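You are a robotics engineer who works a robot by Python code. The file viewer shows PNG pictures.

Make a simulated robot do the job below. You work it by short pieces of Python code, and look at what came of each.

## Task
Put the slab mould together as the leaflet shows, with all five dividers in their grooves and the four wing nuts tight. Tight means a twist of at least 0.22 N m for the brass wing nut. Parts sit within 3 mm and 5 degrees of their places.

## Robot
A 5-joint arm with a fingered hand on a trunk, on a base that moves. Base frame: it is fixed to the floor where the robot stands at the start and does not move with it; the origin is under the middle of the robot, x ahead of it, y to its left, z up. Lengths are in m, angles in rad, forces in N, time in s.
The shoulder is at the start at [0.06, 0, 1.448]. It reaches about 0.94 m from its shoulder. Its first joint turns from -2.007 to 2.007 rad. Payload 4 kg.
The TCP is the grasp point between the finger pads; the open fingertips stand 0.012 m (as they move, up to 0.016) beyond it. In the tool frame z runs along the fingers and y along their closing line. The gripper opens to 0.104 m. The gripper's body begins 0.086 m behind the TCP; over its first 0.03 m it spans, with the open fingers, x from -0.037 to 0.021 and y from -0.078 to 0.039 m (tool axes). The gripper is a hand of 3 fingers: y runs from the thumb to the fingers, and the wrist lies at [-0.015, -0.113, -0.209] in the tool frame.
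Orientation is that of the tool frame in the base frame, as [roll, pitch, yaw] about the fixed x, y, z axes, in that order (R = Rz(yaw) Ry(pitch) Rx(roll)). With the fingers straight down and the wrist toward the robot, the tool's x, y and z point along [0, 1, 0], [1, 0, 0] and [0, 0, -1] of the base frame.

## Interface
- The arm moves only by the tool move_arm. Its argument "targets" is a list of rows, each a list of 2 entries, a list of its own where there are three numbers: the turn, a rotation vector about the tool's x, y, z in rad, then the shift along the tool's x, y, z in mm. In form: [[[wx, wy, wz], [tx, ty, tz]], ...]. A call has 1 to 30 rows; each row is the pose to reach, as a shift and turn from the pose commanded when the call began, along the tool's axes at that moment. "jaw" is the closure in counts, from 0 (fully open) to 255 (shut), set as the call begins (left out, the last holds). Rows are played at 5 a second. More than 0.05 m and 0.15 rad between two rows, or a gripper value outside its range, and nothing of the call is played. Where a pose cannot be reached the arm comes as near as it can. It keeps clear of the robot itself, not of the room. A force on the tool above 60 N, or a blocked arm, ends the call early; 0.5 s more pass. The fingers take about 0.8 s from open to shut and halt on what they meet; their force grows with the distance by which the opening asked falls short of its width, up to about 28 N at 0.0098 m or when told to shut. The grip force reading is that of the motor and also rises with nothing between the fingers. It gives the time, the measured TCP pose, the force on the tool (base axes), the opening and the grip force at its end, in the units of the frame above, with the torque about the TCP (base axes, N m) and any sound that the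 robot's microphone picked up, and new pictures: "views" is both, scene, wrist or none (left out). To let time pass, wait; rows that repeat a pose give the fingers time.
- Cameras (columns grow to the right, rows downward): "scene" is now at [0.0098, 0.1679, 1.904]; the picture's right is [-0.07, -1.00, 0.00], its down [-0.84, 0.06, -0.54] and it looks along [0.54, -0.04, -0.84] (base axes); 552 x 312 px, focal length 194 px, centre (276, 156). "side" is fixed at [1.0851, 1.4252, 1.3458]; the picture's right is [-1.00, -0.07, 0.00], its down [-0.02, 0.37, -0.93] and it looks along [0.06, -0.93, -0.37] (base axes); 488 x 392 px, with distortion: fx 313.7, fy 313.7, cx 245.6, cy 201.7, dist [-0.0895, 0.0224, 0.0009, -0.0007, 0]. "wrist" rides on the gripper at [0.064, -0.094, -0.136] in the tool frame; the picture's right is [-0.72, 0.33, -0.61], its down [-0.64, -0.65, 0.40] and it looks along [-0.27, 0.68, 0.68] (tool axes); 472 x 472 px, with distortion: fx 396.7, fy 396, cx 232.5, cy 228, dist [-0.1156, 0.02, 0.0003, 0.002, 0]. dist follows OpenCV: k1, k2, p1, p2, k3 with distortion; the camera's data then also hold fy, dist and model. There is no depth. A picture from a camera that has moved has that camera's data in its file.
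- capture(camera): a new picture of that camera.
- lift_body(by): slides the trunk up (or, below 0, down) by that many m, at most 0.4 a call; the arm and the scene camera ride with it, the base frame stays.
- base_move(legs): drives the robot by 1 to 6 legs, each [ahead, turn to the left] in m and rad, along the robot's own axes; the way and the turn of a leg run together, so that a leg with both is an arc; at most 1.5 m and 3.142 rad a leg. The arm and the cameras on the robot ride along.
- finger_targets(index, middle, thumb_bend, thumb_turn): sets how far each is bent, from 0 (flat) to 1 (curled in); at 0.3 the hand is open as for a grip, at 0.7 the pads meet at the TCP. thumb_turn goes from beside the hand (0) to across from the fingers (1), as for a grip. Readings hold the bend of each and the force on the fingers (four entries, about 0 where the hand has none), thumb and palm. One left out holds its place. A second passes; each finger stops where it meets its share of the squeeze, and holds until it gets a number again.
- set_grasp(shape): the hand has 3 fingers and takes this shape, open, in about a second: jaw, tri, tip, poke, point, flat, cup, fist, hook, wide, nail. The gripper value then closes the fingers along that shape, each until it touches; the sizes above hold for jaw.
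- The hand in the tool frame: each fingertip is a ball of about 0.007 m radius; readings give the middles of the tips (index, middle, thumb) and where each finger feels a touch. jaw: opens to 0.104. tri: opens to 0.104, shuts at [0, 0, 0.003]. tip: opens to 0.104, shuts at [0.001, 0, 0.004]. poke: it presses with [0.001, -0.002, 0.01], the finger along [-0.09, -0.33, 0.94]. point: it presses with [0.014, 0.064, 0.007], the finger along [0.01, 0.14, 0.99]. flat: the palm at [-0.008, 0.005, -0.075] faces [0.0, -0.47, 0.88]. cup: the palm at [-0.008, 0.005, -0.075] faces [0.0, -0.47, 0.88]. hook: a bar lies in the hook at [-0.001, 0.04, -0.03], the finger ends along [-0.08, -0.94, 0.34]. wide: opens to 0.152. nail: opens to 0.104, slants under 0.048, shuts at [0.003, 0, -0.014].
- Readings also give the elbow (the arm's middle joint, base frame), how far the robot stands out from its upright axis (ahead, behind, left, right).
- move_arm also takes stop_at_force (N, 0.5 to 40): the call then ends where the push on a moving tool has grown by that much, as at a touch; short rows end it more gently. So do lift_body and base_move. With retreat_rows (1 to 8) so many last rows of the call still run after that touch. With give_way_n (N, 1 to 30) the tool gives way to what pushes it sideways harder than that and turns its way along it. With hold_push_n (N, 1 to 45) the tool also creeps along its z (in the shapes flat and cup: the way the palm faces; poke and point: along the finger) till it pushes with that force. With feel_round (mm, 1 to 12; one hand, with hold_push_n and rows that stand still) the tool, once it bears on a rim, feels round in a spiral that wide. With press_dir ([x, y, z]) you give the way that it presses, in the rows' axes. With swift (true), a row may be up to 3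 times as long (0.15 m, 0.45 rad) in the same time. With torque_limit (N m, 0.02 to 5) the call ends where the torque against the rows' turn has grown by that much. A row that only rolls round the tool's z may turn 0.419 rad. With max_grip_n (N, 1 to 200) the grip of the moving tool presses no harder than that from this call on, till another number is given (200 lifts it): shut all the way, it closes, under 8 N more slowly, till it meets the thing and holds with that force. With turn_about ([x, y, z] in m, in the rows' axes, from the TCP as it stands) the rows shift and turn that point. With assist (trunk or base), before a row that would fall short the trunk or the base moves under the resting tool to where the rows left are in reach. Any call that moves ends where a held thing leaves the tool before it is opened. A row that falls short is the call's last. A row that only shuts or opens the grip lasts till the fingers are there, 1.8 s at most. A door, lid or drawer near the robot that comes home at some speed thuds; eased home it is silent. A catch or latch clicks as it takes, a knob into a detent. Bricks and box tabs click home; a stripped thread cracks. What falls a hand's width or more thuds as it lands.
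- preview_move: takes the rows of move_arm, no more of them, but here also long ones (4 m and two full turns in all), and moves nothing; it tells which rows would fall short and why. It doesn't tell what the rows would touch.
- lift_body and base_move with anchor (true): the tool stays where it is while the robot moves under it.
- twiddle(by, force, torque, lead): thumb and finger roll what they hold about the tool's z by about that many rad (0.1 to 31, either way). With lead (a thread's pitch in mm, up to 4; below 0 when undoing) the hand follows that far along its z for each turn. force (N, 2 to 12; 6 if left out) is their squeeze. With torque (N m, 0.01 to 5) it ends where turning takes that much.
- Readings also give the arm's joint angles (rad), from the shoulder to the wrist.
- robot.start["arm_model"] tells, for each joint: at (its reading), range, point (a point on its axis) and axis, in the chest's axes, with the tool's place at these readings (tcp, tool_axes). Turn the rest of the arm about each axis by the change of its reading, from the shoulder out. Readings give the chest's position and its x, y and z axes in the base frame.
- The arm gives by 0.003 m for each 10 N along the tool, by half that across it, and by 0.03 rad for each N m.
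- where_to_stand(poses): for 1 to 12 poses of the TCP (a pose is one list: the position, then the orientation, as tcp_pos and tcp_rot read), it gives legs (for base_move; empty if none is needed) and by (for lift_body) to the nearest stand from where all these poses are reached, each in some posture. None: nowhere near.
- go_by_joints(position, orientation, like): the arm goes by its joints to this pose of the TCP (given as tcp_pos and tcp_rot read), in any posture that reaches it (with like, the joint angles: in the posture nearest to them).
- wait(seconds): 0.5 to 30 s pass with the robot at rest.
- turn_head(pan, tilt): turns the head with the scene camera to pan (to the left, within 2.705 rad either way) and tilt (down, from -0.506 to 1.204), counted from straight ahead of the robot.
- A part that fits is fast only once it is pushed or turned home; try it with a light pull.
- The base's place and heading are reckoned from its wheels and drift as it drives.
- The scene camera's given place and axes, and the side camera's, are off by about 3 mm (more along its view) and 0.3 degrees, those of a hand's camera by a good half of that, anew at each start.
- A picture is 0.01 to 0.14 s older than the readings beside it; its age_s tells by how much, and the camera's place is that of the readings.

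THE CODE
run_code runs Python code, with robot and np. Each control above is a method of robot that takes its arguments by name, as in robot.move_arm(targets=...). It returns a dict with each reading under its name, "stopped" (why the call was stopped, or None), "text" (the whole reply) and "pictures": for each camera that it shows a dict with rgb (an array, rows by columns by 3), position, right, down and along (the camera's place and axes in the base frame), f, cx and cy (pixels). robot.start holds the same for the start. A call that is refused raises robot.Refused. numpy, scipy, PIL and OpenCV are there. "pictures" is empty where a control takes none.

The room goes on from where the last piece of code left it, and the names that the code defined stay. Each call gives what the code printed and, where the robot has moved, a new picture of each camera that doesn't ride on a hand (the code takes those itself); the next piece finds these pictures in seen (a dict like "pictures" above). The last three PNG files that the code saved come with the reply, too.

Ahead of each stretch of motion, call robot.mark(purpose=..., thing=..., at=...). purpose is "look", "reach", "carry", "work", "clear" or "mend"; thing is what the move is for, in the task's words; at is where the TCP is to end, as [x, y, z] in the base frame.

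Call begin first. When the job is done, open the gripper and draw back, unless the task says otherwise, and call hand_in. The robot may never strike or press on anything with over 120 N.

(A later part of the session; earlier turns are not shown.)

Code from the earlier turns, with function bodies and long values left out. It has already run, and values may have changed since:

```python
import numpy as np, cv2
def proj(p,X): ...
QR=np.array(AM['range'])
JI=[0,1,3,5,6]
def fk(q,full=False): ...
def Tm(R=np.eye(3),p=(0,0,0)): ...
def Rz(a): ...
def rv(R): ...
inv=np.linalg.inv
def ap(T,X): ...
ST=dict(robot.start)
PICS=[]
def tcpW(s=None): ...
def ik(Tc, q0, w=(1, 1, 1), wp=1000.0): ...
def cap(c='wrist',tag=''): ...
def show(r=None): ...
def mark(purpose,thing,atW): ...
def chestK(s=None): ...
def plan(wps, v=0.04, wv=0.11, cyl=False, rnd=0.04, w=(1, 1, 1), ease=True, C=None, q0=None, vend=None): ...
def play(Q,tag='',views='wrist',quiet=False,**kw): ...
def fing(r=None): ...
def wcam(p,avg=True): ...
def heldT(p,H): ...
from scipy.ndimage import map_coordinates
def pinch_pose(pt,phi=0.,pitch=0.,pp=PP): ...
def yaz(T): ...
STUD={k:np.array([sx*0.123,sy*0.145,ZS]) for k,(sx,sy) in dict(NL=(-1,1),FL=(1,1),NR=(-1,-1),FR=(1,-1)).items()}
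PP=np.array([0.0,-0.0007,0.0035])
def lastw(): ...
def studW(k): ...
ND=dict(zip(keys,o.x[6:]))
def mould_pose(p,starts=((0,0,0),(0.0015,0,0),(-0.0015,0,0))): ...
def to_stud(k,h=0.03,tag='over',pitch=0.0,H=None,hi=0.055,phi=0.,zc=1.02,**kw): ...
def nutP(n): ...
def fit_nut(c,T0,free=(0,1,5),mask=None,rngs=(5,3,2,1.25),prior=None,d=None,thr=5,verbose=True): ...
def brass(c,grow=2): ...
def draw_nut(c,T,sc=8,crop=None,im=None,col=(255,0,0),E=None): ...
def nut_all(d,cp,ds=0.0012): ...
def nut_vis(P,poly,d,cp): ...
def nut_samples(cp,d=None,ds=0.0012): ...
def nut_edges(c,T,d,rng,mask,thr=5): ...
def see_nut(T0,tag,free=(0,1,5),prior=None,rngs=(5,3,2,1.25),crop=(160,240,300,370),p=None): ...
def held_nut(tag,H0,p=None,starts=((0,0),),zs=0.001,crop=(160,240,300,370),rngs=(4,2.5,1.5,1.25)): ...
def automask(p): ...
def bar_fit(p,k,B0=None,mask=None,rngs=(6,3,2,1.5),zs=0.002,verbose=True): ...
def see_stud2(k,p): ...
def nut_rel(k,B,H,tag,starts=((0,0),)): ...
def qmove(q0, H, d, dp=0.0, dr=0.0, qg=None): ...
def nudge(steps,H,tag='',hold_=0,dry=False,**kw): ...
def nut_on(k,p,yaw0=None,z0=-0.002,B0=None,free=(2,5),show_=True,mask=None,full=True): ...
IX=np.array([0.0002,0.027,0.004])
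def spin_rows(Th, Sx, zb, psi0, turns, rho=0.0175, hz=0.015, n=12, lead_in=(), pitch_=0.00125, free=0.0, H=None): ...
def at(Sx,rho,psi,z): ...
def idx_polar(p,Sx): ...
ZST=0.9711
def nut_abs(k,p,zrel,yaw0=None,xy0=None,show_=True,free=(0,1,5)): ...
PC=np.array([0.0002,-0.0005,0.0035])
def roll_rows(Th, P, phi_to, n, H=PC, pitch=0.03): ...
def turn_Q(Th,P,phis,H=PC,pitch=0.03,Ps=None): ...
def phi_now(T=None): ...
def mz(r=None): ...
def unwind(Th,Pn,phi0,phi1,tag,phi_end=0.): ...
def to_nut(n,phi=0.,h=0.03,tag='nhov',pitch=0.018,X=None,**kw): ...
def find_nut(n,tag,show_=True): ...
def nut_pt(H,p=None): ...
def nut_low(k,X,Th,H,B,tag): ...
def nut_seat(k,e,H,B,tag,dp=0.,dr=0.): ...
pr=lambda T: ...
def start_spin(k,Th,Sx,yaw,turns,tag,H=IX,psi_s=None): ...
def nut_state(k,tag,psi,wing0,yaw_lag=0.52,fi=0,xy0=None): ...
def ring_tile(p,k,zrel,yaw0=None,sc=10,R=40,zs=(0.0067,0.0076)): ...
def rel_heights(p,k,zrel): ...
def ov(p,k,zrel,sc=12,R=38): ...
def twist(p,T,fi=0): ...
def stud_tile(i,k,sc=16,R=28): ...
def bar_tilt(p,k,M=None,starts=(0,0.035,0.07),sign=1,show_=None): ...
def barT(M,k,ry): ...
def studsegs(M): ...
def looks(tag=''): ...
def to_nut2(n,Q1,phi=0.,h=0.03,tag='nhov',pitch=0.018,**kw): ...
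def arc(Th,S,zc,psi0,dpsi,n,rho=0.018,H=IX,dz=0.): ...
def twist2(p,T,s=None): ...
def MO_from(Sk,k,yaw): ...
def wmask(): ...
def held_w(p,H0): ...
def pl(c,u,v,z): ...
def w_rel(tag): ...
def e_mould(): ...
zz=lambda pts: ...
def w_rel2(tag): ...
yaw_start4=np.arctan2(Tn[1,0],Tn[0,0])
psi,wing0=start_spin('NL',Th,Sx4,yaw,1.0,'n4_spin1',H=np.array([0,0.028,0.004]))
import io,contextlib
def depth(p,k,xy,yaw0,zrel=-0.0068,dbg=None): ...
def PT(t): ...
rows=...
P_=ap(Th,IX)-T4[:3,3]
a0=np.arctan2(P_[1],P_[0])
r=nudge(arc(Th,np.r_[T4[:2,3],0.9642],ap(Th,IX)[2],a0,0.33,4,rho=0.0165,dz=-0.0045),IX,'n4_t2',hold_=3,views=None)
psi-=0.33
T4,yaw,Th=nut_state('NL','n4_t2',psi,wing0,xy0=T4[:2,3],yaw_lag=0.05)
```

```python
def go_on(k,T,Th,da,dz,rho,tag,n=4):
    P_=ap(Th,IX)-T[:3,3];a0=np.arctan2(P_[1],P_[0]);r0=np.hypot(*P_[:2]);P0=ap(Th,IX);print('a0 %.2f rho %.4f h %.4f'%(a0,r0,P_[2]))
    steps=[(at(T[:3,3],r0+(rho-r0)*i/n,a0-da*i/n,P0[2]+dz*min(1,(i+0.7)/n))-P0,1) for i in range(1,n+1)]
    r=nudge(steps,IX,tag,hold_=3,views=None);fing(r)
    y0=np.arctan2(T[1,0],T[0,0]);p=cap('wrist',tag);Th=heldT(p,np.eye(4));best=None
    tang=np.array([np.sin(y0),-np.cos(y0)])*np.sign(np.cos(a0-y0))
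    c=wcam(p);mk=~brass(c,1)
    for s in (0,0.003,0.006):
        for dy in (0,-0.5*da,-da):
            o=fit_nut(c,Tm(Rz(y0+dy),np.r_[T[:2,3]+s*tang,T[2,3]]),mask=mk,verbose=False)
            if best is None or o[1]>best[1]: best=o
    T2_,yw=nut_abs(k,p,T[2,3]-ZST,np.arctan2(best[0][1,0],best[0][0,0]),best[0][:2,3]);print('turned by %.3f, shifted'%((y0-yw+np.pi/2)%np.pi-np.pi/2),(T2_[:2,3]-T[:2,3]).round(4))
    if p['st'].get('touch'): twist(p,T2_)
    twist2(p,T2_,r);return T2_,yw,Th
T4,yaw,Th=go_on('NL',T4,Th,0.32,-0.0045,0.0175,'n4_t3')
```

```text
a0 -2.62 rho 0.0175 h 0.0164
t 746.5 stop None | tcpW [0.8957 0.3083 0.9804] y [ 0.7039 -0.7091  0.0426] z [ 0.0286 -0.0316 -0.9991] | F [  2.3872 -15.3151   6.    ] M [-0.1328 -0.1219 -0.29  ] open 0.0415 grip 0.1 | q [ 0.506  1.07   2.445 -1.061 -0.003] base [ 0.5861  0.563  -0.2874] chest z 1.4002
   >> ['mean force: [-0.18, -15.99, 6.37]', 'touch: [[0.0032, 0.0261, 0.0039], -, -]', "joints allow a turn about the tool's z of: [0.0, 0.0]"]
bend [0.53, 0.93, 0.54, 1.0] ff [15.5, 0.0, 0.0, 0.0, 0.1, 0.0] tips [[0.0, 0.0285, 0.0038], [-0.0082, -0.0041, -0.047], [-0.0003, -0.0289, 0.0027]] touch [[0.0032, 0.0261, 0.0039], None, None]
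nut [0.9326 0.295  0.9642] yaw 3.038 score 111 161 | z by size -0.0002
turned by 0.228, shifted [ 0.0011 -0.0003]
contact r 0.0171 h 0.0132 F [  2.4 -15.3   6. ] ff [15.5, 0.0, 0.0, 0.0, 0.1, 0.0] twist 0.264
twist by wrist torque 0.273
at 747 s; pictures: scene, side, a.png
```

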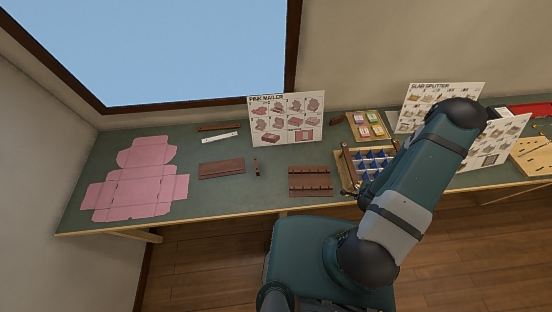

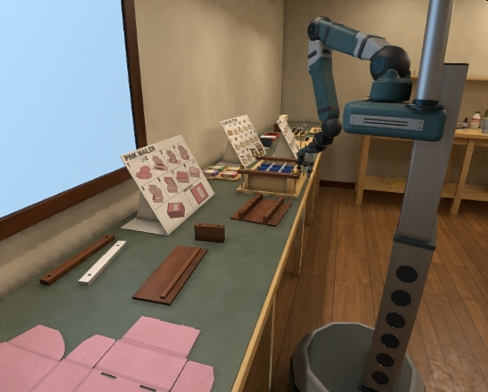

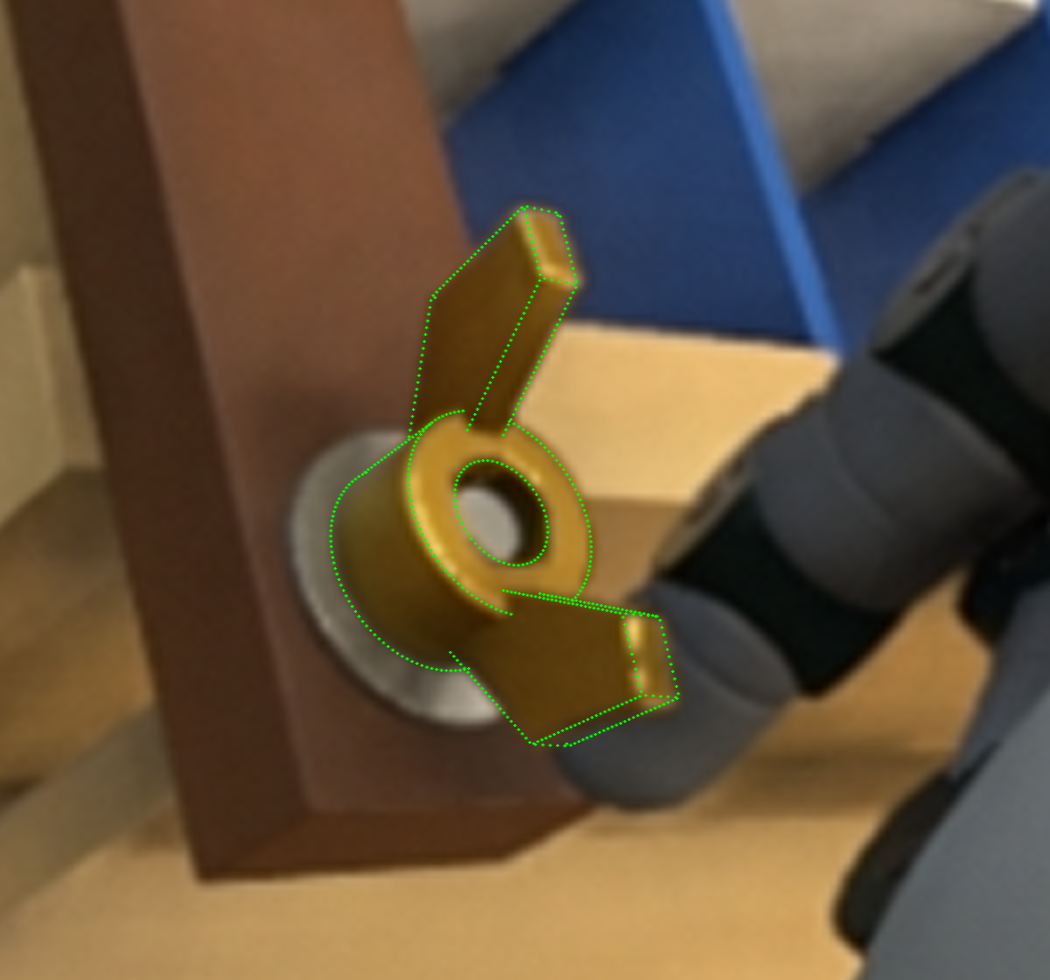

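```python
T4,yaw,Th=go_on('NL',T4,Th,0.29,-0.0038,0.0178,'n4_t4')
```

```text
a0 -2.86 rho 0.0191 h 0.0131
t 748.4 stop None | tcpW [0.8919 0.3172 0.9749] y [ 0.7097 -0.7038  0.0296] z [ 0.0224 -0.0194 -0.9996] | F [ -4.5641 -10.3261   1.4   ] M [ 0.0633 -0.0812 -0.32  ] open 0.0375 grip 0.1 | q [ 0.492  1.091  2.445 -1.07   0.   ] base [ 0.586   0.5631 -0.2874] chest z 1.3984
   >> ['mean force: [-4.42, -12.64, 2.08]', 'touch: [[0.0064, 0.0283, -0.011], -, -]', "joints allow a turn about the tool's z of: [0.0, 0.0]"]
bend [0.57, 0.93, 0.55, 1.0] ff [11.8, 0.1, 0.0, 0.0, 0.0, 0.1] tips [[0.0005, 0.0231, 0.0042], [-0.0082, -0.0041, -0.047], [-0.0003, -0.0289, 0.0027]] touch [[0.0064, 0.0283, -0.011], None, None]
nut [0.9348 0.3013 0.9642] yaw 2.922 score 124 154 | z by size 0.0002
turned by 0.116, shifted [0.0023 0.0064]
contact r 0.0183 h 0.0228 F [ -4.6 -10.3   1.4] ff [11.8, 0.1, 0.0, 0.0, 0.0, 0.1] twist 0.193
twist by wrist torque 0.280
at 748 s; pictures: scene, side, a.png
```

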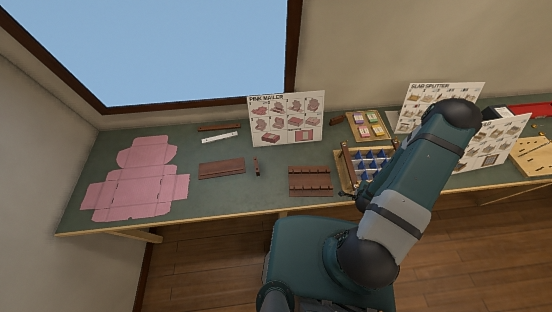

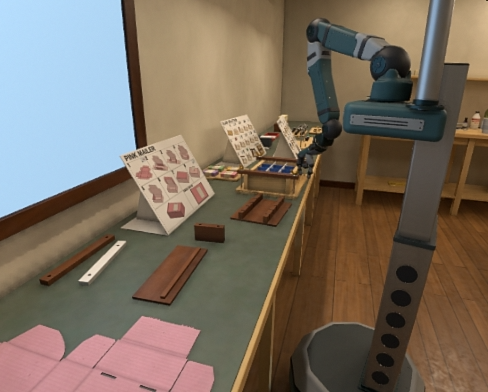

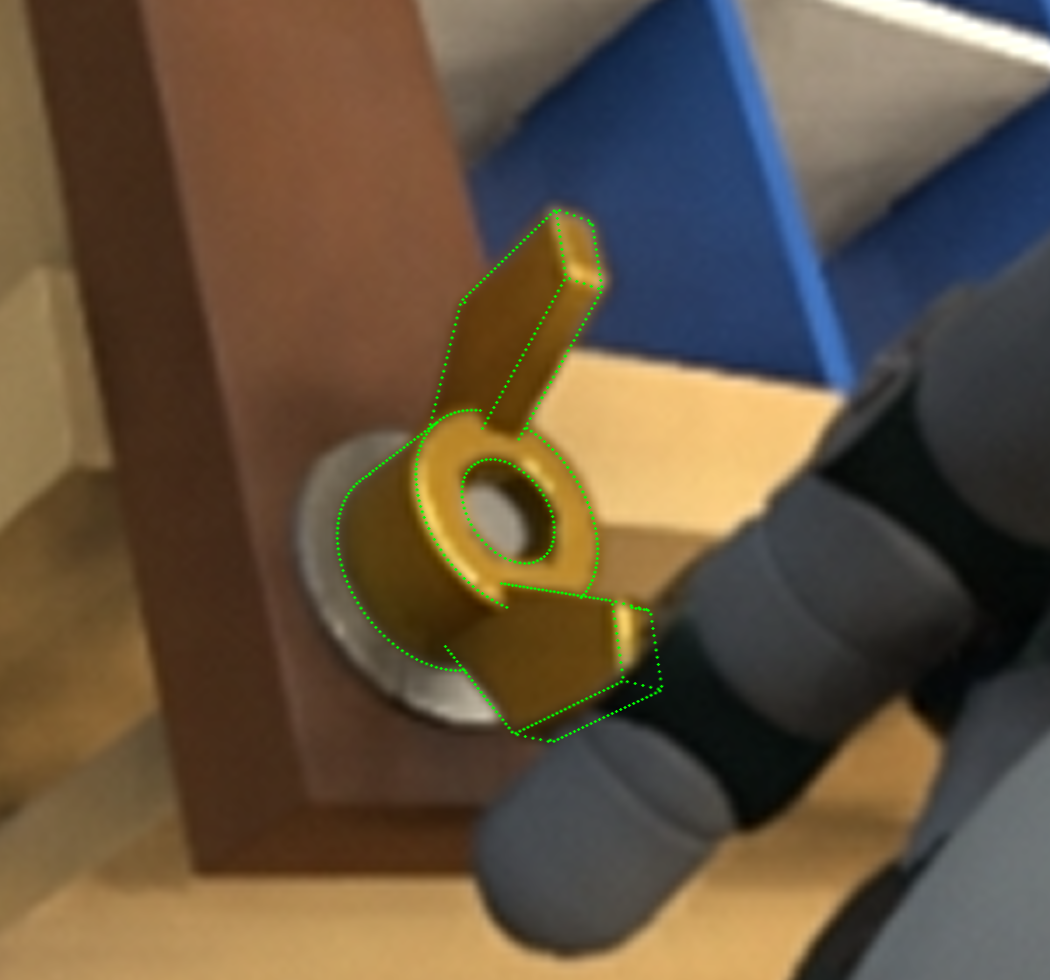

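```python
p=lastw();MO=MO_from(T4[:3,3],'NL',-0.07);M1,_,_=mould_pose(p);B_,_,_=bar_fit(p,'NL');ym=np.arctan2(M1[1,0],M1[0,0]);print(ym,np.arctan2(B_[1,1],B_[0,1]))
MO=MO_from(T4[:3,3],'NL',ym);print(MO[:3,3],{k:studW(k).round(4) for k in STUD});ymNL=ym;yawNL=yaw
SF=studW('FL');zb=ZST-0.0064
Q1=nudge([(np.array([-0.005,-0.006,0.001]),1),(np.array([-0.01,-0.009,0.008]),1),(np.array([-0.01,-0.009,0.024]),1)],IX,dry=True)
P0=ap(tcpW(),IX);tgt=at(SF,0.02,-0.15,zb+0.034);off=np.array([-0.001,-0.002,0.001])
wps=[pinch_pose(P0+[-0.004,-0.009,0.04],0,0.03,IX),pinch_pose((1.03,0.29,1.02),0,0.03,IX),pinch_pose(tgt+[-0.02,0,0.016]+off,0,0.03,IX),pinch_pose(tgt+off,0,0.03,IX)]
Q2=plan(wps,v=0.04,rnd=0.03,q0=Q1[-1]);Q=Q1+Q2[1:]
print(len(Q),np.array([np.r_[ap(chestK()@fk(q),IX),ap(chestK()@fk(q),[0,-0.028,0.012])] for q in Q]).round(3))
mark('reach','wing nut',wps[-1][:3,3])
r=play(Q,'fl_hov2',views=None);fing(r)
p=cap('wrist','fl_hov2');Th=heldT(p,np.eye(4));T1,yaw1=nut_abs('FL',p,-0.0064,None);print(ap(Th,IX)-T1[:3,3])
```

```text
mould: n [259, 99, 40, 0, 0] score 321 med 0.11 moved [ 0.0024 -0.0006 -0.0007] [ 0.0033 -0.0085  0.0012]
n [250] median |res| 0.07 px x=-0.0006(0.0001) y=-0.0010(0.0002) z=0.0006(0.0003) rz=-0.0013(0.0005)
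-0.06876490893185838 -0.07132336064409506
[1.0476 0.1482 0.859 ] {'NL': array([0.9348, 0.3013, 0.971 ]), 'FL': array([1.1803, 0.2844, 0.971 ]), 'NR': array([0.9149, 0.012 , 0.971 ]), 'FR': array([ 1.1603, -0.0049,  0.971 ])}
14 [[0.911 0.298 0.972 0.872 0.337 0.962]
 [0.906 0.292 0.973 0.868 0.332 0.963]
 [0.901 0.289 0.98  0.864 0.329 0.97 ]
 [0.901 0.289 0.996 0.864 0.329 0.986]
 [0.908 0.289 1.009 0.87  0.329 1.   ]
 [0.94  0.29  1.014 0.899 0.327 1.004]
 [0.98  0.29  1.017 0.937 0.324 1.007]
 [1.019 0.29  1.019 0.975 0.322 1.009]
 [1.059 0.288 1.019 1.013 0.318 1.01 ]
 [1.098 0.285 1.018 1.051 0.314 1.008]
 [1.137 0.283 1.017 1.089 0.309 1.007]
 [1.17  0.28  1.016 1.122 0.306 1.006]
 [1.19  0.279 1.007 1.142 0.304 0.997]
 [1.199 0.279 1.    1.15  0.304 0.99 ]]
t 751.4 stop None | tcpW [1.1747 0.3011 1.0002] y [ 0.8988 -0.4376  0.0246] z [ 0.0208 -0.0135 -0.9997] | F [ 0.3054 -0.6608  1.6   ] M [ 0.0395  0.0062 -0.01  ] open 0.0404 grip 0.0 | q [ 0.168  1.066  1.742 -0.337 -0.003] base [ 0.5861  0.563  -0.2874] chest z 1.3987
   >> ["joints allow a turn about the tool's z of: [0.0, 0.0]"]
bend [0.54, 0.93, 0.54, 1.0] ff [0.0, 0.0, 0.0, 0.0, 0.1, 0.1] tips [[-0.0003, 0.0273, 0.0042], [-0.0082, -0.0041, -0.047], [-0.0003, -0.0289, 0.0027]] touch None
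nut [1.1791 0.2827 0.9647] yaw 2.412 score 70 91 | z by size 0.0015
[0.0199 0.0068 0.0326]
at 751 s; pictures: scene, side, a.png
```

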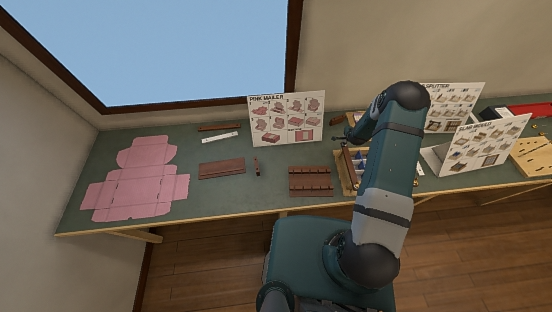

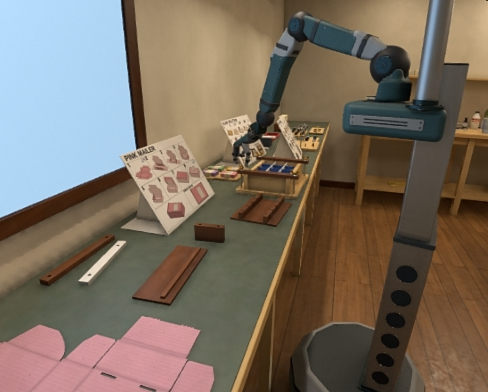

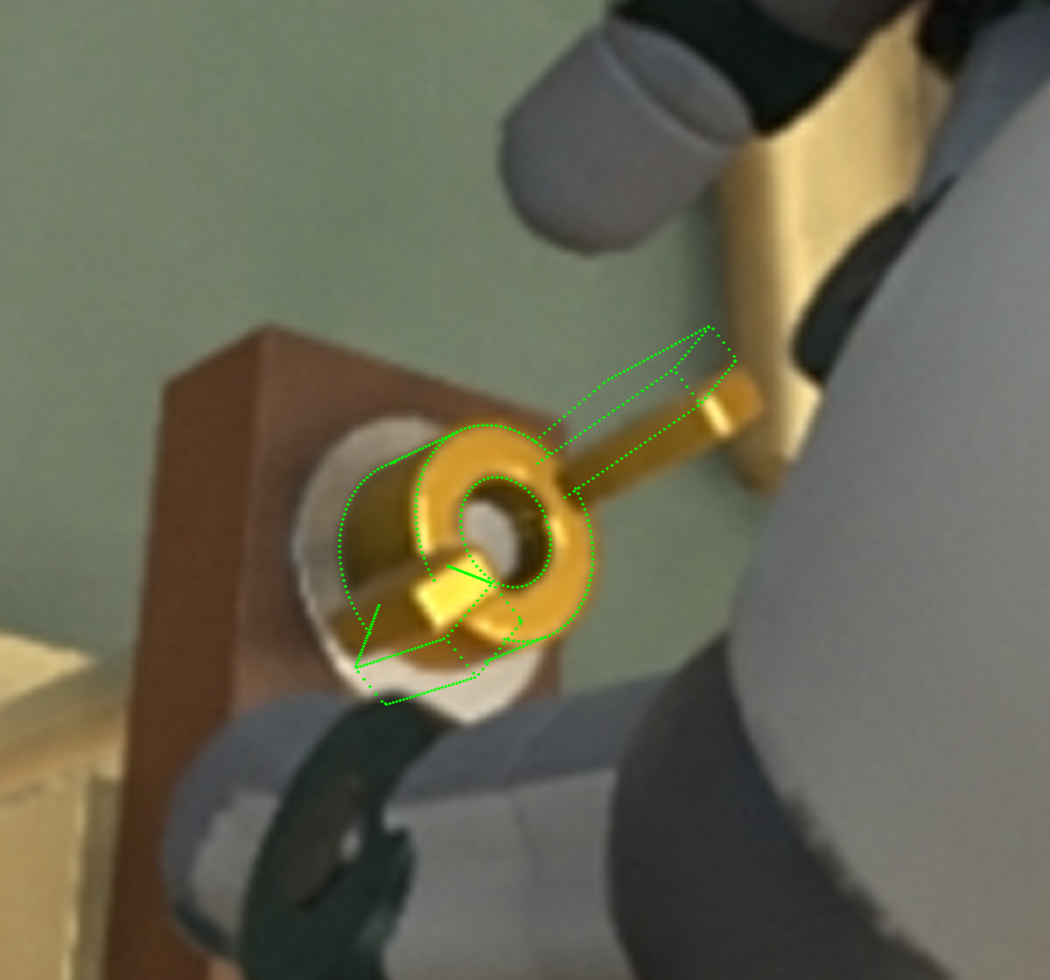

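```python
T1,yaw1=nut_abs('FL',p,-0.0064,-0.98,(1.179,0.283),show_=False)
nFL=lambda y,ymo:29.7-((y-ymo+0.659)%(2*np.pi));print('n',nFL(yaw1,ym))
S1_=T1[:3,3].copy();P0=ap(Th,IX);hz=0.0165
steps=[(at(S1_,0.019,0.05,zb+0.024)-P0,1),(at(S1_,0.0175,-0.25,zb+hz)-P0,1)]+[(at(S1_,0.0168,a,zb+hz)-P0,1) for a in np.linspace(-0.6,-2.05,6)]
mark('work','wing nut',Th[:3,3]+steps[-1][0])
r=nudge(steps,IX,'fl_on1',hold_=2,views=None);fing(r)
p=cap('wrist','fl_on1');Th=heldT(p,np.eye(4));T1,yaw1=nut_abs('FL',p,-0.0067,-2.35,S1_[:2]);print('n',nFL(yaw1,ym));twist(p,T1) if p['st'].get('touch') else 0;twist2(p,T1,r)
```

```text
nut [1.1791 0.2827 0.9647] yaw -0.950 score 128 162 | z by size 0.0010
n 23.639427766748362
t 753.9 stop None | tcpW [1.1531 0.2796 0.985 ] y [ 0.8781 -0.4774  0.0316] z [ 0.0249 -0.0204 -0.9995] | F [ 6.1222 -0.9687 -0.9   ] M [-0.0077  0.0494  0.06  ] open 0.0434 grip 0.1 | q [ 0.216  1.096  1.763 -0.393 -0.009] base [ 0.5861  0.563  -0.2874] chest z 1.3979
   >> ['mean force: [6.53, -0.76, -0.73]', 'touch: [[-0.0013, 0.0234, 0.0028], -, -]', "joints allow a turn about the tool's z of: [0.0, 0.0]"]
bend [0.53, 0.93, 0.53, 1.0] ff [6.3, 0.1, 0.1, 0.0, 0.0, 0.0] tips [[-0.0015, 0.0289, 0.0044], [-0.0082, -0.0041, -0.047], [-0.0003, -0.0289, 0.0027]] touch [[-0.0013, 0.0234, 0.0028], None, None]
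nut [1.1792 0.2825 0.9644] yaw -2.050 score 131 173 | z by size 0.0005
n 24.739152027820037
contact r 0.0163 h 0.0180 F [ 6.1 -1.  -0.9] ff [6.3, 0.1, 0.1, 0.0, 0.0, 0.0] twist 0.098
twist by wrist torque 0.071
at 754 s; pictures: scene, side, a.png
```

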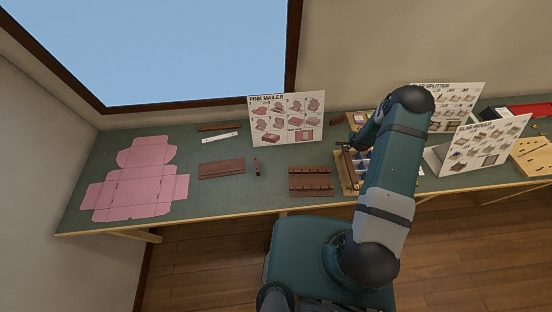

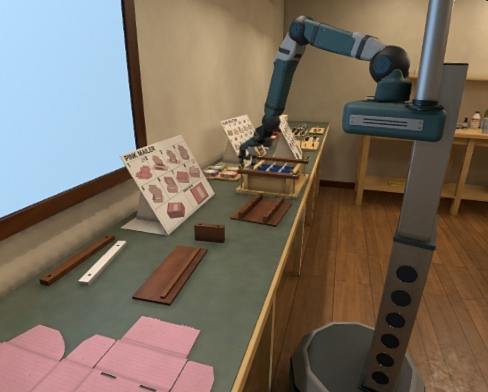

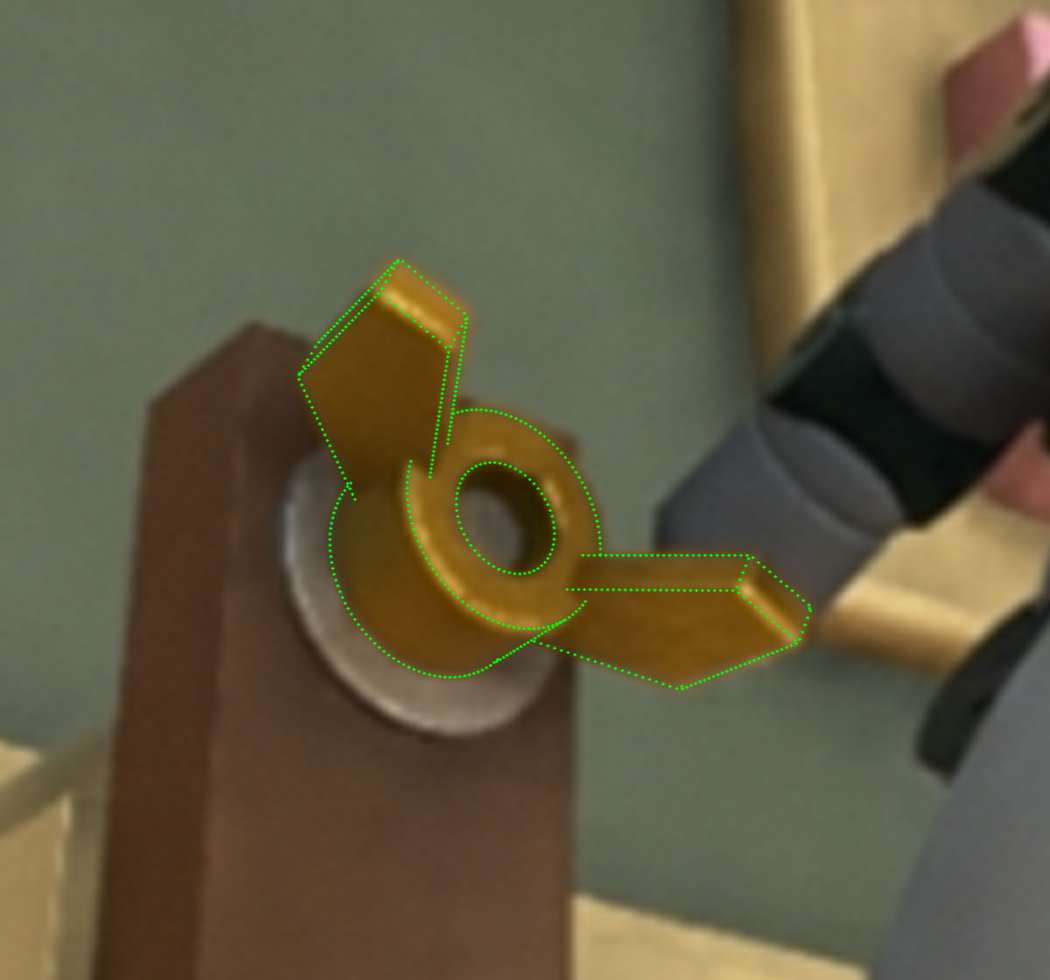

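```python
T1,yaw1,Th=go_on('FL',T1,Th,0.42,-0.004,0.0172,'fl_t1');print('n',nFL(yaw1,ym))
```

```text
a0 -1.72 rho 0.0157 h 0.0169
t 755.8 stop None | tcpW [1.1414 0.2795 0.9815] y [ 0.8738 -0.4853  0.0316] z [ 0.0247 -0.0206 -0.9995] | F [ 2.682  -2.9218  0.7   ] M [-0.0182 -0.013  -0.07  ] open 0.0387 grip 0.1 | q [ 0.227  1.096  1.789 -0.421 -0.009] base [ 0.5861  0.563  -0.2874] chest z 1.3998
   >> ['mean force: [3.77, -3.64, 0.24]', 'touch: [[0.0039, 0.0229, 0.0028], -, -]', "joints allow a turn about the tool's z of: [0.0, 0.0]"]
bend [0.56, 0.93, 0.53, 1.0] ff [3.5, 0.1, 0.0, 0.1, 0.0, 0.0] tips [[-0.0005, 0.0254, 0.0045], [-0.0082, -0.0041, -0.047], [-0.0003, -0.0289, 0.0027]] touch [[0.0039, 0.0229, 0.0028], None, None]
nut [1.1778 0.2828 0.9644] yaw -2.677 score 141 179 | z by size 0.0015
turned by 0.627, shifted [-0.0014  0.0003]
contact r 0.0183 h 0.0154 F [ 2.7 -2.9  0.7] ff [3.5, 0.1, 0.0, 0.1, 0.0, 0.0] twist 0.072
twist by wrist torque 0.055
n 25.366058095612527
at 756 s; pictures: scene, side, a.png
```

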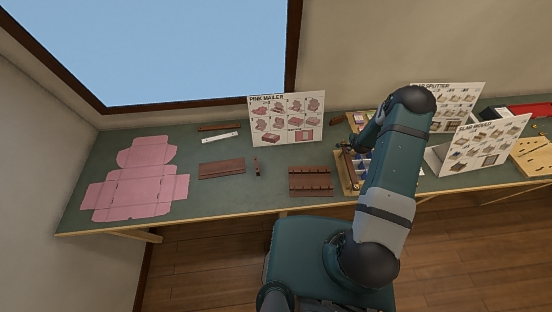

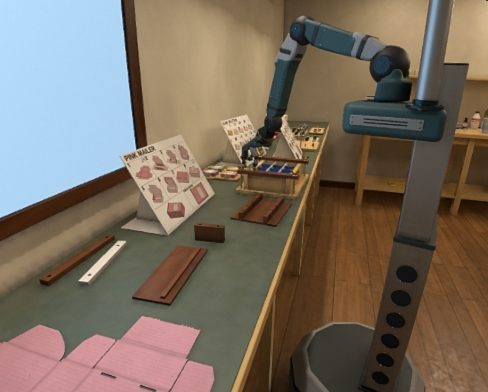

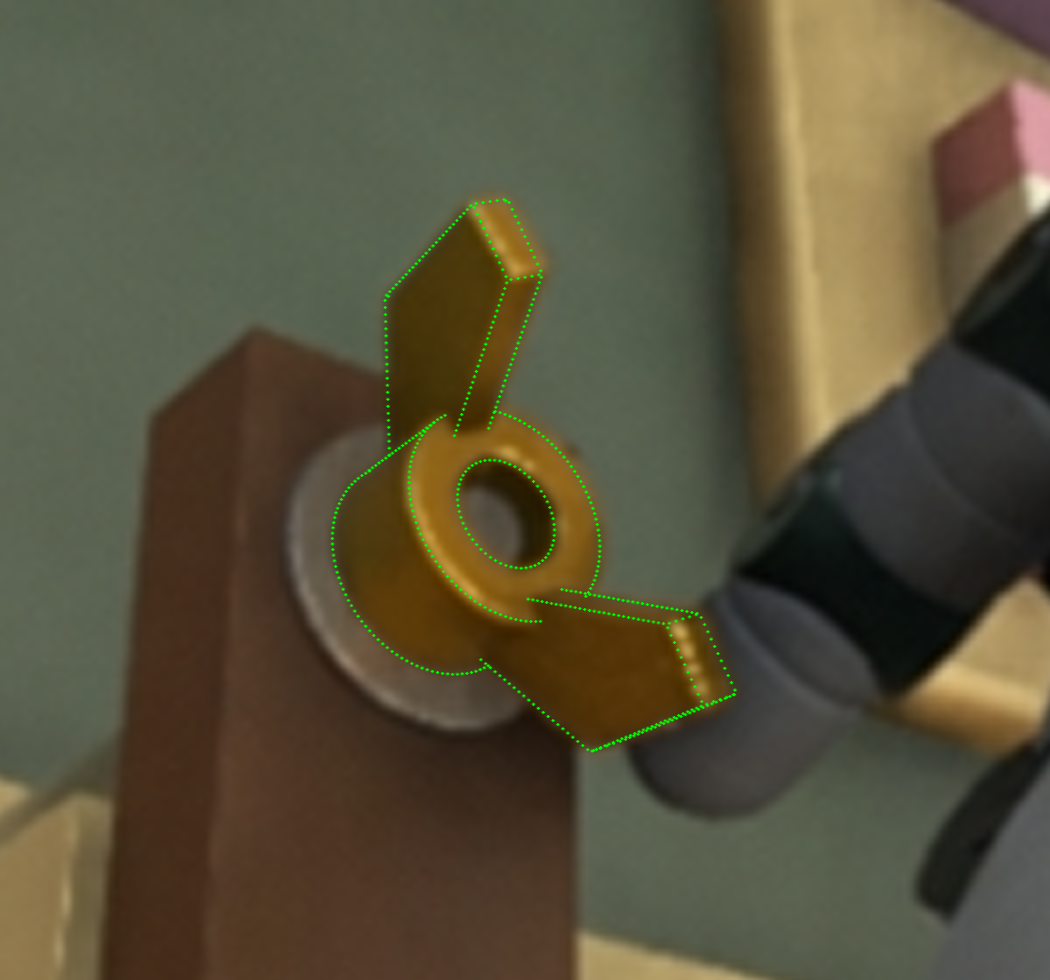

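```python
import inspect
print(IX,PC,PP);show();fing()
```

```text
[0.0002 0.027  0.004 ] [ 0.0002 -0.0005  0.0035] [ 0.     -0.0007  0.0035]
t 755.8 stop None | tcpW [1.1414 0.2795 0.9815] y [ 0.8738 -0.4853  0.0316] z [ 0.0247 -0.0206 -0.9995] | F [ 2.682  -2.9218  0.7   ] M [-0.0182 -0.013  -0.07  ] open 0.0387 grip 0.1 | q [ 0.227  1.096  1.789 -0.421 -0.009] base [ 0.5861  0.563  -0.2874] chest z 1.3998
bend [0.56, 0.93, 0.53, 1.0] ff [3.5, 0.1, 0.0, 0.1, 0.0, 0.0] tips [[-0.0005, 0.0254, 0.0045], [-0.0082, -0.0041, -0.047], [-0.0003, -0.0289, 0.0027]] touch [[0.0039, 0.0229, 0.0028], None, None]
at 756 s; pictures: none, as the robot has not moved
```

```python
P_=ap(Th,IX)-T1[:3,3];a0=np.arctan2(P_[1],P_[0])
mark('work','wing nut',at(T1[:3,3],0.018,a0-1.0,0.9815)-tcpW()[:3,:3]@IX)
T1,yaw1,Th=go_on(1,T1,Th,1.0,0.,0.0178,'fl7',n=7) if False else go_on('FL' if 0 else 1,T1,Th,1.0,0.,0.0178,'fl7',n=7)
print('n',nFL(yaw1,ym),yaw1)
```

```text
a0 -2.21 rho 0.0208 h 0.0144
t 758.1 stop None | tcpW [1.1349 0.291  0.9808] y [ 0.8784 -0.4767  0.0326] z [ 0.0296 -0.0138 -0.9995] | F [ 1.0153 -9.7601 -1.4   ] M [ 0.0281  0.0145 -0.29  ] open 0.0417 grip 0.1 | q [ 0.209  1.084  1.836 -0.457  0.002] base [ 0.5861  0.563  -0.2874] chest z 1.3978
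   >> ['mean force: [-0.72, -9.8, -0.89]', 'touch: [[0.0037, 0.0281, 0.0013], -, -]', "joints allow a turn about the tool's z of: [0.0, 0.0]"]
bend [0.53, 0.93, 0.53, 1.0] ff [9.9, 0.0, 0.0, 0.0, 0.0, 0.1] tips [[0.0001, 0.0268, 0.0037], [-0.0082, -0.0041, -0.047], [-0.0003, -0.0289, 0.0027]] touch [[0.0037, 0.0281, 0.0013], None, None]
nut [1.1774 0.2827 0.9644] yaw 2.919 score 131 148 | z by size -0.0003
turned by 0.687, shifted [-0.0004 -0.0001]
contact r 0.0162 h 0.0161 F [ 1.  -9.8 -1.4] ff [9.9, 0.0, 0.0, 0.0, 0.0, 0.1] twist 0.159
twist by wrist torque 0.121
n 26.052797476061308 2.9194376150068315
at 758 s; pictures: scene, side, a.png
```

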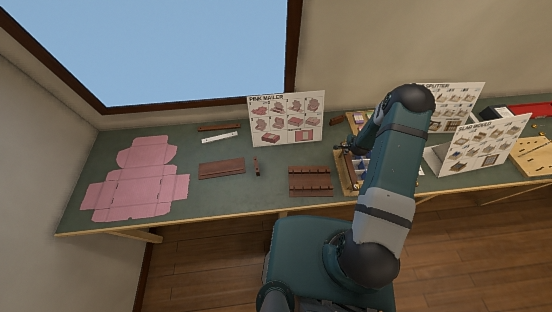

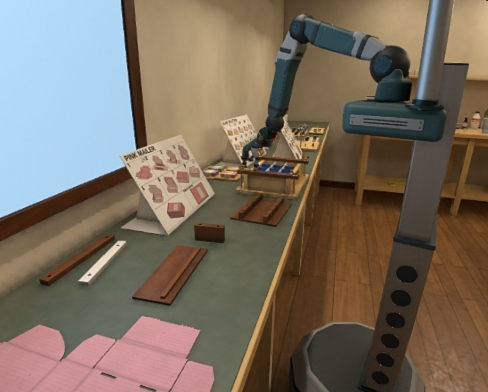

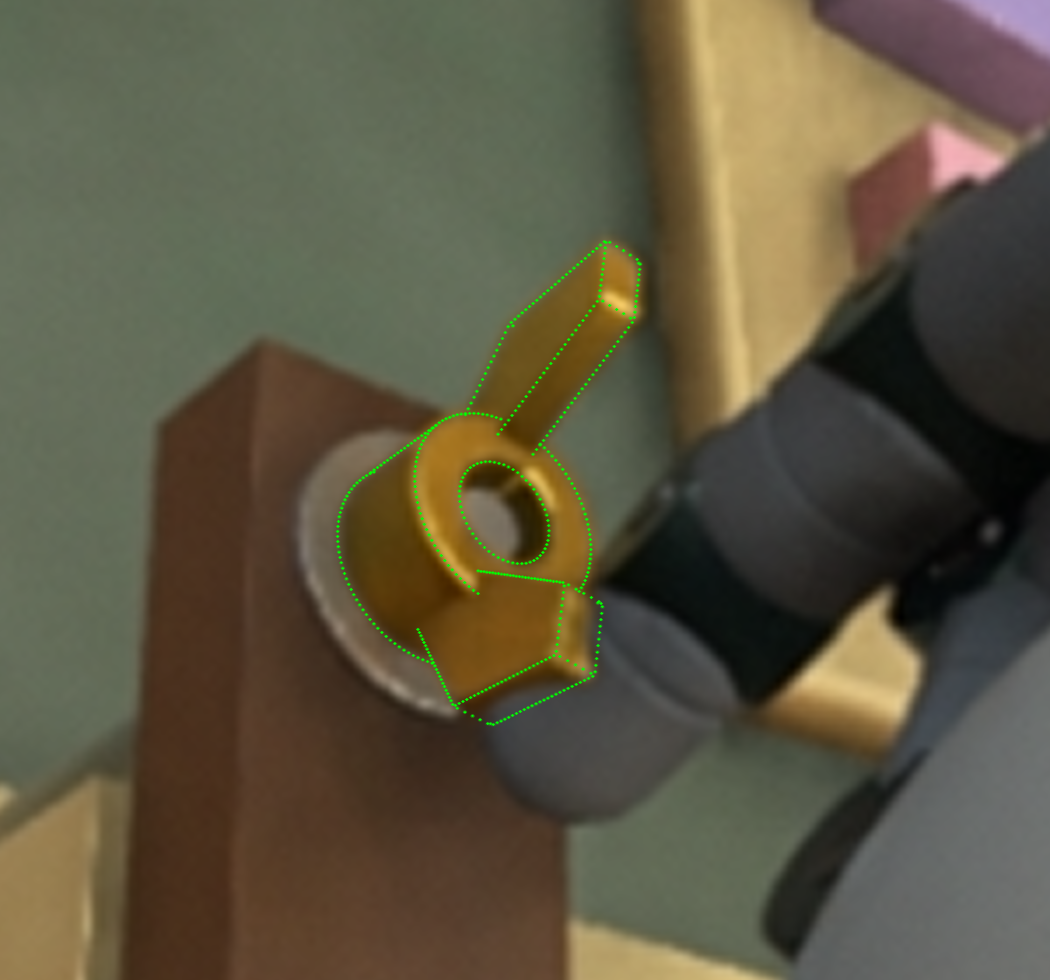

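```python
Pn=T1[:3,3]+[0,0,0.013]
C=chestK()
for pitch in (0.03,-0.1,-0.2):
    for ph in (-0.55,-0.45,-0.3,0,0.3,0.45,0.55):
        try:
            T=pinch_pose(Pn,ph,pitch,PC);q,e,er=ik(inv(C)@T,np.array(ST['joint angles']))
            print(pitch,ph,'az %.2f'%yaz(T),'y',T[:3,1].round(2),'z',T[:3,2].round(2),'q',q[JI].round(2),'e %.4f'%e,'cam',ap(T,[0.064,-0.094,-0.136]).round(3),'wrist',ap(T,[-0.015,-0.113,-0.209]).round(3))
        except Exception as ex: print(pitch,ph,ex)
print(QR[JI])
```

```text
0.03 -0.55 az 0.17 y [0.99 0.17 0.03] z [ 0.11 -0.51 -0.85] q [ 0.14  1.16  1.76 -0.62 -0.77] e 0.0000 cam [1.061 0.392 1.06 ] wrist [1.044 0.36  1.163]
0.03 -0.45 az 0.08 y [1.   0.08 0.03] z [ 0.06 -0.43 -0.9 ] q [ 0.14  1.14  1.74 -0.53 -0.66] e 0.0000 cam [1.072 0.393 1.072] wrist [1.053 0.352 1.172]
0.03 -0.3 az -0.08 y [ 1.   -0.08  0.03] z [ 0.   -0.3  -0.95] q [ 0.16  1.13  1.7  -0.42 -0.46] e 0.0000 cam [1.089 0.392 1.089] wrist [1.063 0.341 1.181]
0.03 0 az -0.47 y [ 0.89 -0.46  0.03] z [ 0.03 -0.01 -1.  ] q [ 0.19  1.13  1.68 -0.34  0.  ] e 0.0000 cam [1.12  0.384 1.114] wrist [1.065 0.323 1.186]
0.03 0.3 az -0.86 y [ 0.65 -0.76  0.03] z [ 0.24  0.17 -0.95] q [ 0.21  1.14  1.73 -0.46  0.46] e 0.0000 cam [1.128 0.37  1.127] wrist [1.042 0.322 1.172]
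0.03 0.45 az -1.02 y [ 0.53 -0.85  0.03] z [ 0.38  0.21 -0.9 ] q [ 0.22  1.17  1.76 -0.58  0.66] e 0.0000 cam [1.123 0.364 1.128] wrist [1.025 0.327 1.159]
0.03 0.55 az -1.10 y [ 0.45 -0.89  0.03] z [ 0.48  0.21 -0.85] q [ 0.22  1.19  1.78 -0.68  0.77] e 0.0000 cam [1.117 0.362 1.127] wrist [1.014 0.332 1.147]
-0.1 -0.55 az 0.25 y [ 0.96  0.25 -0.1 ] z [ 0.05 -0.53 -0.85] q [ 0.13  1.14  1.72 -0.46 -0.88] e 0.0000 cam [1.064 0.385 1.072] wrist [1.063 0.355 1.177]
-0.1 -0.45 az 0.16 y [ 0.98  0.16 -0.1 ] z [-0.02 -0.44 -0.9 ] q [ 0.14  1.13  1.68 -0.35 -0.76] e 0.0000 cam [1.076 0.386 1.084] wrist [1.074 0.346 1.186]
-0.1 -0.3 az -0.01 y [ 0.99 -0.01 -0.1 ] z [-0.1  -0.29 -0.95] q [ 0.15  1.13  1.63 -0.22 -0.54] e 0.0000 cam [1.097 0.386 1.101] wrist [1.087 0.332 1.195]
-0.1 0 az -0.47 y [ 0.89 -0.45 -0.1 ] z [-0.09  0.05 -1.  ] q [ 0.19  1.13  1.59 -0.12  0.  ] e 0.0000 cam [1.136 0.376 1.126] wrist [1.09  0.311 1.2  ]
-0.1 0.3 az -0.93 y [ 0.6 -0.8 -0.1] z [ 0.18  0.25 -0.95] q [ 0.22  1.13  1.67 -0.27  0.54] e 0.0000 cam [1.146 0.357 1.138] wrist [1.06  0.31  1.186]
-0.1 0.45 az -1.09 y [ 0.46 -0.88 -0.1 ] z [ 0.35  0.28 -0.9 ] q [ 0.22  1.15  1.72 -0.41  0.76] e 0.0000 cam [1.139 0.35  1.139] wrist [1.04  0.317 1.172]
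-0.1 0.55 az -1.18 y [ 0.38 -0.92 -0.1 ] z [ 0.45  0.28 -0.85] q [ 0.23  1.16  1.76 -0.52  0.88] e 0.0000 cam [1.131 0.348 1.138] wrist [1.027 0.323 1.161]
-0.2 -0.55 az 0.33 y [ 0.93  0.32 -0.2 ] z [ 0.01 -0.55 -0.84] q [ 0.12  1.13  1.68 -0.33 -0.98] e 0.0000 cam [1.065 0.379 1.08 ] wrist [1.077 0.352 1.185]
-0.2 -0.45 az 0.24 y [ 0.95  0.24 -0.2 ] z [-0.07 -0.47 -0.88] q [ 0.13  1.13  1.63 -0.22 -0.85] e 0.0000 cam [1.079 0.38  1.092] wrist [1.09  0.342 1.194]
-0.2 -0.3 az 0.06 y [ 0.98  0.06 -0.2 ] z [-0.17 -0.31 -0.94] q [ 0.15  1.14  1.56 -0.08 -0.62] e 0.0000 cam [1.102 0.38  1.108] wrist [1.106 0.327 1.203]
-0.2 0 az -0.47 y [ 0.87 -0.45 -0.2 ] z [-0.18  0.09 -0.98] q [0.19 1.15 1.5  0.05 0.  ] e 0.0000 cam [1.15  0.369 1.133] wrist [1.11  0.3   1.208]
-0.2 0.3 az -1.00 y [ 0.53 -0.82 -0.2 ] z [ 0.15  0.32 -0.94] q [ 0.22  1.13  1.61 -0.13  0.62] e 0.0000 cam [1.161 0.345 1.145] wrist [1.074 0.301 1.194]
-0.2 0.45 az -1.17 y [ 0.38 -0.9  -0.2 ] z [ 0.33  0.33 -0.88] q [ 0.23  1.14  1.69 -0.29  0.85] e 0.0000 cam [1.151 0.338 1.146] wrist [1.051 0.31  1.181]
-0.2 0.55 az -1.26 y [ 0.3  -0.93 -0.2 ] z [ 0.45  0.32 -0.84] q [ 0.23  1.15  1.73 -0.4   0.98] e 0.0000 cam [1.141 0.335 1.145] wrist [1.036 0.317 1.17 ]
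[[-1.9548  1.9548]
 [-0.3142  2.7053]
 [ 0.0349  2.5656]
 [-2.0071  2.0071]
 [-3.002   3.002 ]]
at 758 s; pictures: none, as the robot has not moved
```

```python
def turn_Q2(Th,Ps,phis,pitches,H=PC):
    q0=np.array(ST['joint angles']);C=chestK();off=ap(C@fk(q0),H)-ap(Th,H);Q=[q0]
    for P,ph,pi_ in zip(Ps,phis,pitches):
        q,e,er=ik(inv(C)@pinch_pose(np.array(P)+off,ph,pi_,H),Q[-1]);assert e<5e-4,(e,q);Q.append(q)
    return Q
Pn=T1[:3,3]+[0,0,0.0135];Pc=ap(Th,PC);print(Pc,Pn)
Ps=[Pc+[0.001,-0.004,0.002],Pc+[0.001,-0.006,0.011],Pc+[0.004,-0.007,0.022],Pc+[0.014,-0.008,0.028],Pn+[-0.017,0.0,0.028],Pn+[-0.006,0.001,0.028],Pn+[0,0.002,0.025],Pn+[0,0.002,0.017],Pn+[0,0.001,0.008],Pn+[0,0,0.002],Pn]
phis=[0,-0.02,-0.07,-0.14,-0.21,-0.28,-0.35,-0.42,-0.46,-0.47,-0.47]
pits=[0.03,0.03,0.02,0.01,0,-0.01,-0.02,-0.03,-0.04,-0.05,-0.05]
Q=turn_Q2(Th,Ps,phis,pits)
C=chestK();off=ap(C@fk(Q[0]),PC)-Pc;print('off',off)
for q in Q:
    T=C@fk(q);a=ap(T,IX)-off-T1[:3,3];b=ap(T,[0,-0.028,0.003])-off-T1[:3,3]
    print('index r %.4f a %.2f h %.4f | thumb r %.4f a %.2f h %.4f'%(np.hypot(*a[:2]),np.arctan2(a[1],a[0]),a[2],np.hypot(*b[:2]),np.arctan2(b[1],b[0]),b[2]),'az %.2f'%yaz(T))
Ts=[fk(q) for q in Q];print([round(float(np.linalg.norm(rv(A[:3,:3].T@B[:3,:3]))),3) for A,B in zip(Ts[:-1],Ts[1:])])
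```

```text
[1.1345 0.2924 0.9773] [1.1774 0.2827 0.9779]
off [ 0.0002 -0.001  -0.    ]
index r 0.0191 a -2.96 h 0.0133 | thumb r 0.0709 a 2.82 h 0.0125 az -0.50
index r 0.0193 a -2.74 h 0.0152 | thumb r 0.0688 a 2.86 h 0.0146 az -0.50
index r 0.0196 a -2.67 h 0.0242 | thumb r 0.0684 a 2.90 h 0.0236 az -0.48
index r 0.0159 a -2.61 h 0.0350 | thumb r 0.0657 a 2.94 h 0.0349 az -0.41
index r 0.0070 a -1.96 h 0.0407 | thumb r 0.0561 a 2.97 h 0.0412 az -0.30
index r 0.0114 a -0.50 h 0.0410 | thumb r 0.0443 a 3.02 h 0.0420 az -0.20
index r 0.0214 a -0.08 h 0.0407 | thumb r 0.0336 a 3.04 h 0.0423 az -0.09
index r 0.0275 a 0.07 h 0.0375 | thumb r 0.0276 a 3.07 h 0.0396 az 0.00
index r 0.0277 a 0.15 h 0.0292 | thumb r 0.0274 a -3.13 h 0.0319 az 0.08
index r 0.0276 a 0.16 h 0.0200 | thumb r 0.0273 a -3.05 h 0.0231 az 0.13
index r 0.0274 a 0.13 h 0.0137 | thumb r 0.0274 a -3.00 h 0.0174 az 0.14
index r 0.0274 a 0.13 h 0.0117 | thumb r 0.0274 a -3.00 h 0.0154 az 0.14
[0.005, 0.031, 0.087, 0.126, 0.125, 0.126, 0.119, 0.11, 0.062, 0.021, 0.0]
at 758 s; pictures: none, as the robot has not moved
```

```python
mark('reach','wing nut',Pn)
r=play(Q+[Q[-1]],'fl8',views=None);fing(r)
p=cap('wrist','fl8');Th=heldT(p,np.eye(4))
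T1,yaw1=nut_abs(1,p,T1[2,3]-ZST,yaw1,T1[:2,3]);print('n',nFL(yaw1,ym),'centre off',ap(Th,PC)-T1[:3,3],'az',yaz(Th))
```

```text
t 760.6 stop None | tcpW [1.1795 0.2918 0.9814] y [ 0.9868  0.1535 -0.0522] z [ 0.0235 -0.4544 -0.8905] | F [-0.4722  0.4324 -1.    ] M [ 0.0296  0.0046 -0.01  ] open 0.0412 grip 0.1 | q [ 0.131  1.134  1.712 -0.438 -0.745] base [ 0.5861  0.563  -0.2874] chest z 1.3981
   >> ["joints allow a turn about the tool's z of: [0.0, 0.0]"]
bend [0.55, 0.93, 0.54, 1.0] ff [0.0, 0.0, 0.1, 0.0, 0.1, 0.0] tips [[-0.0002, 0.0271, 0.004], [-0.0082, -0.0041, -0.047], [-0.0003, -0.0289, 0.0027]] touch None
nut [1.1765 0.2841 0.9644] yaw 2.911 score 104 145 | z by size -0.0007
n 26.060744623498223 centre off [0.0028 0.0068 0.0133] az 0.15506507357492613
at 761 s; pictures: scene, side, a.png
```

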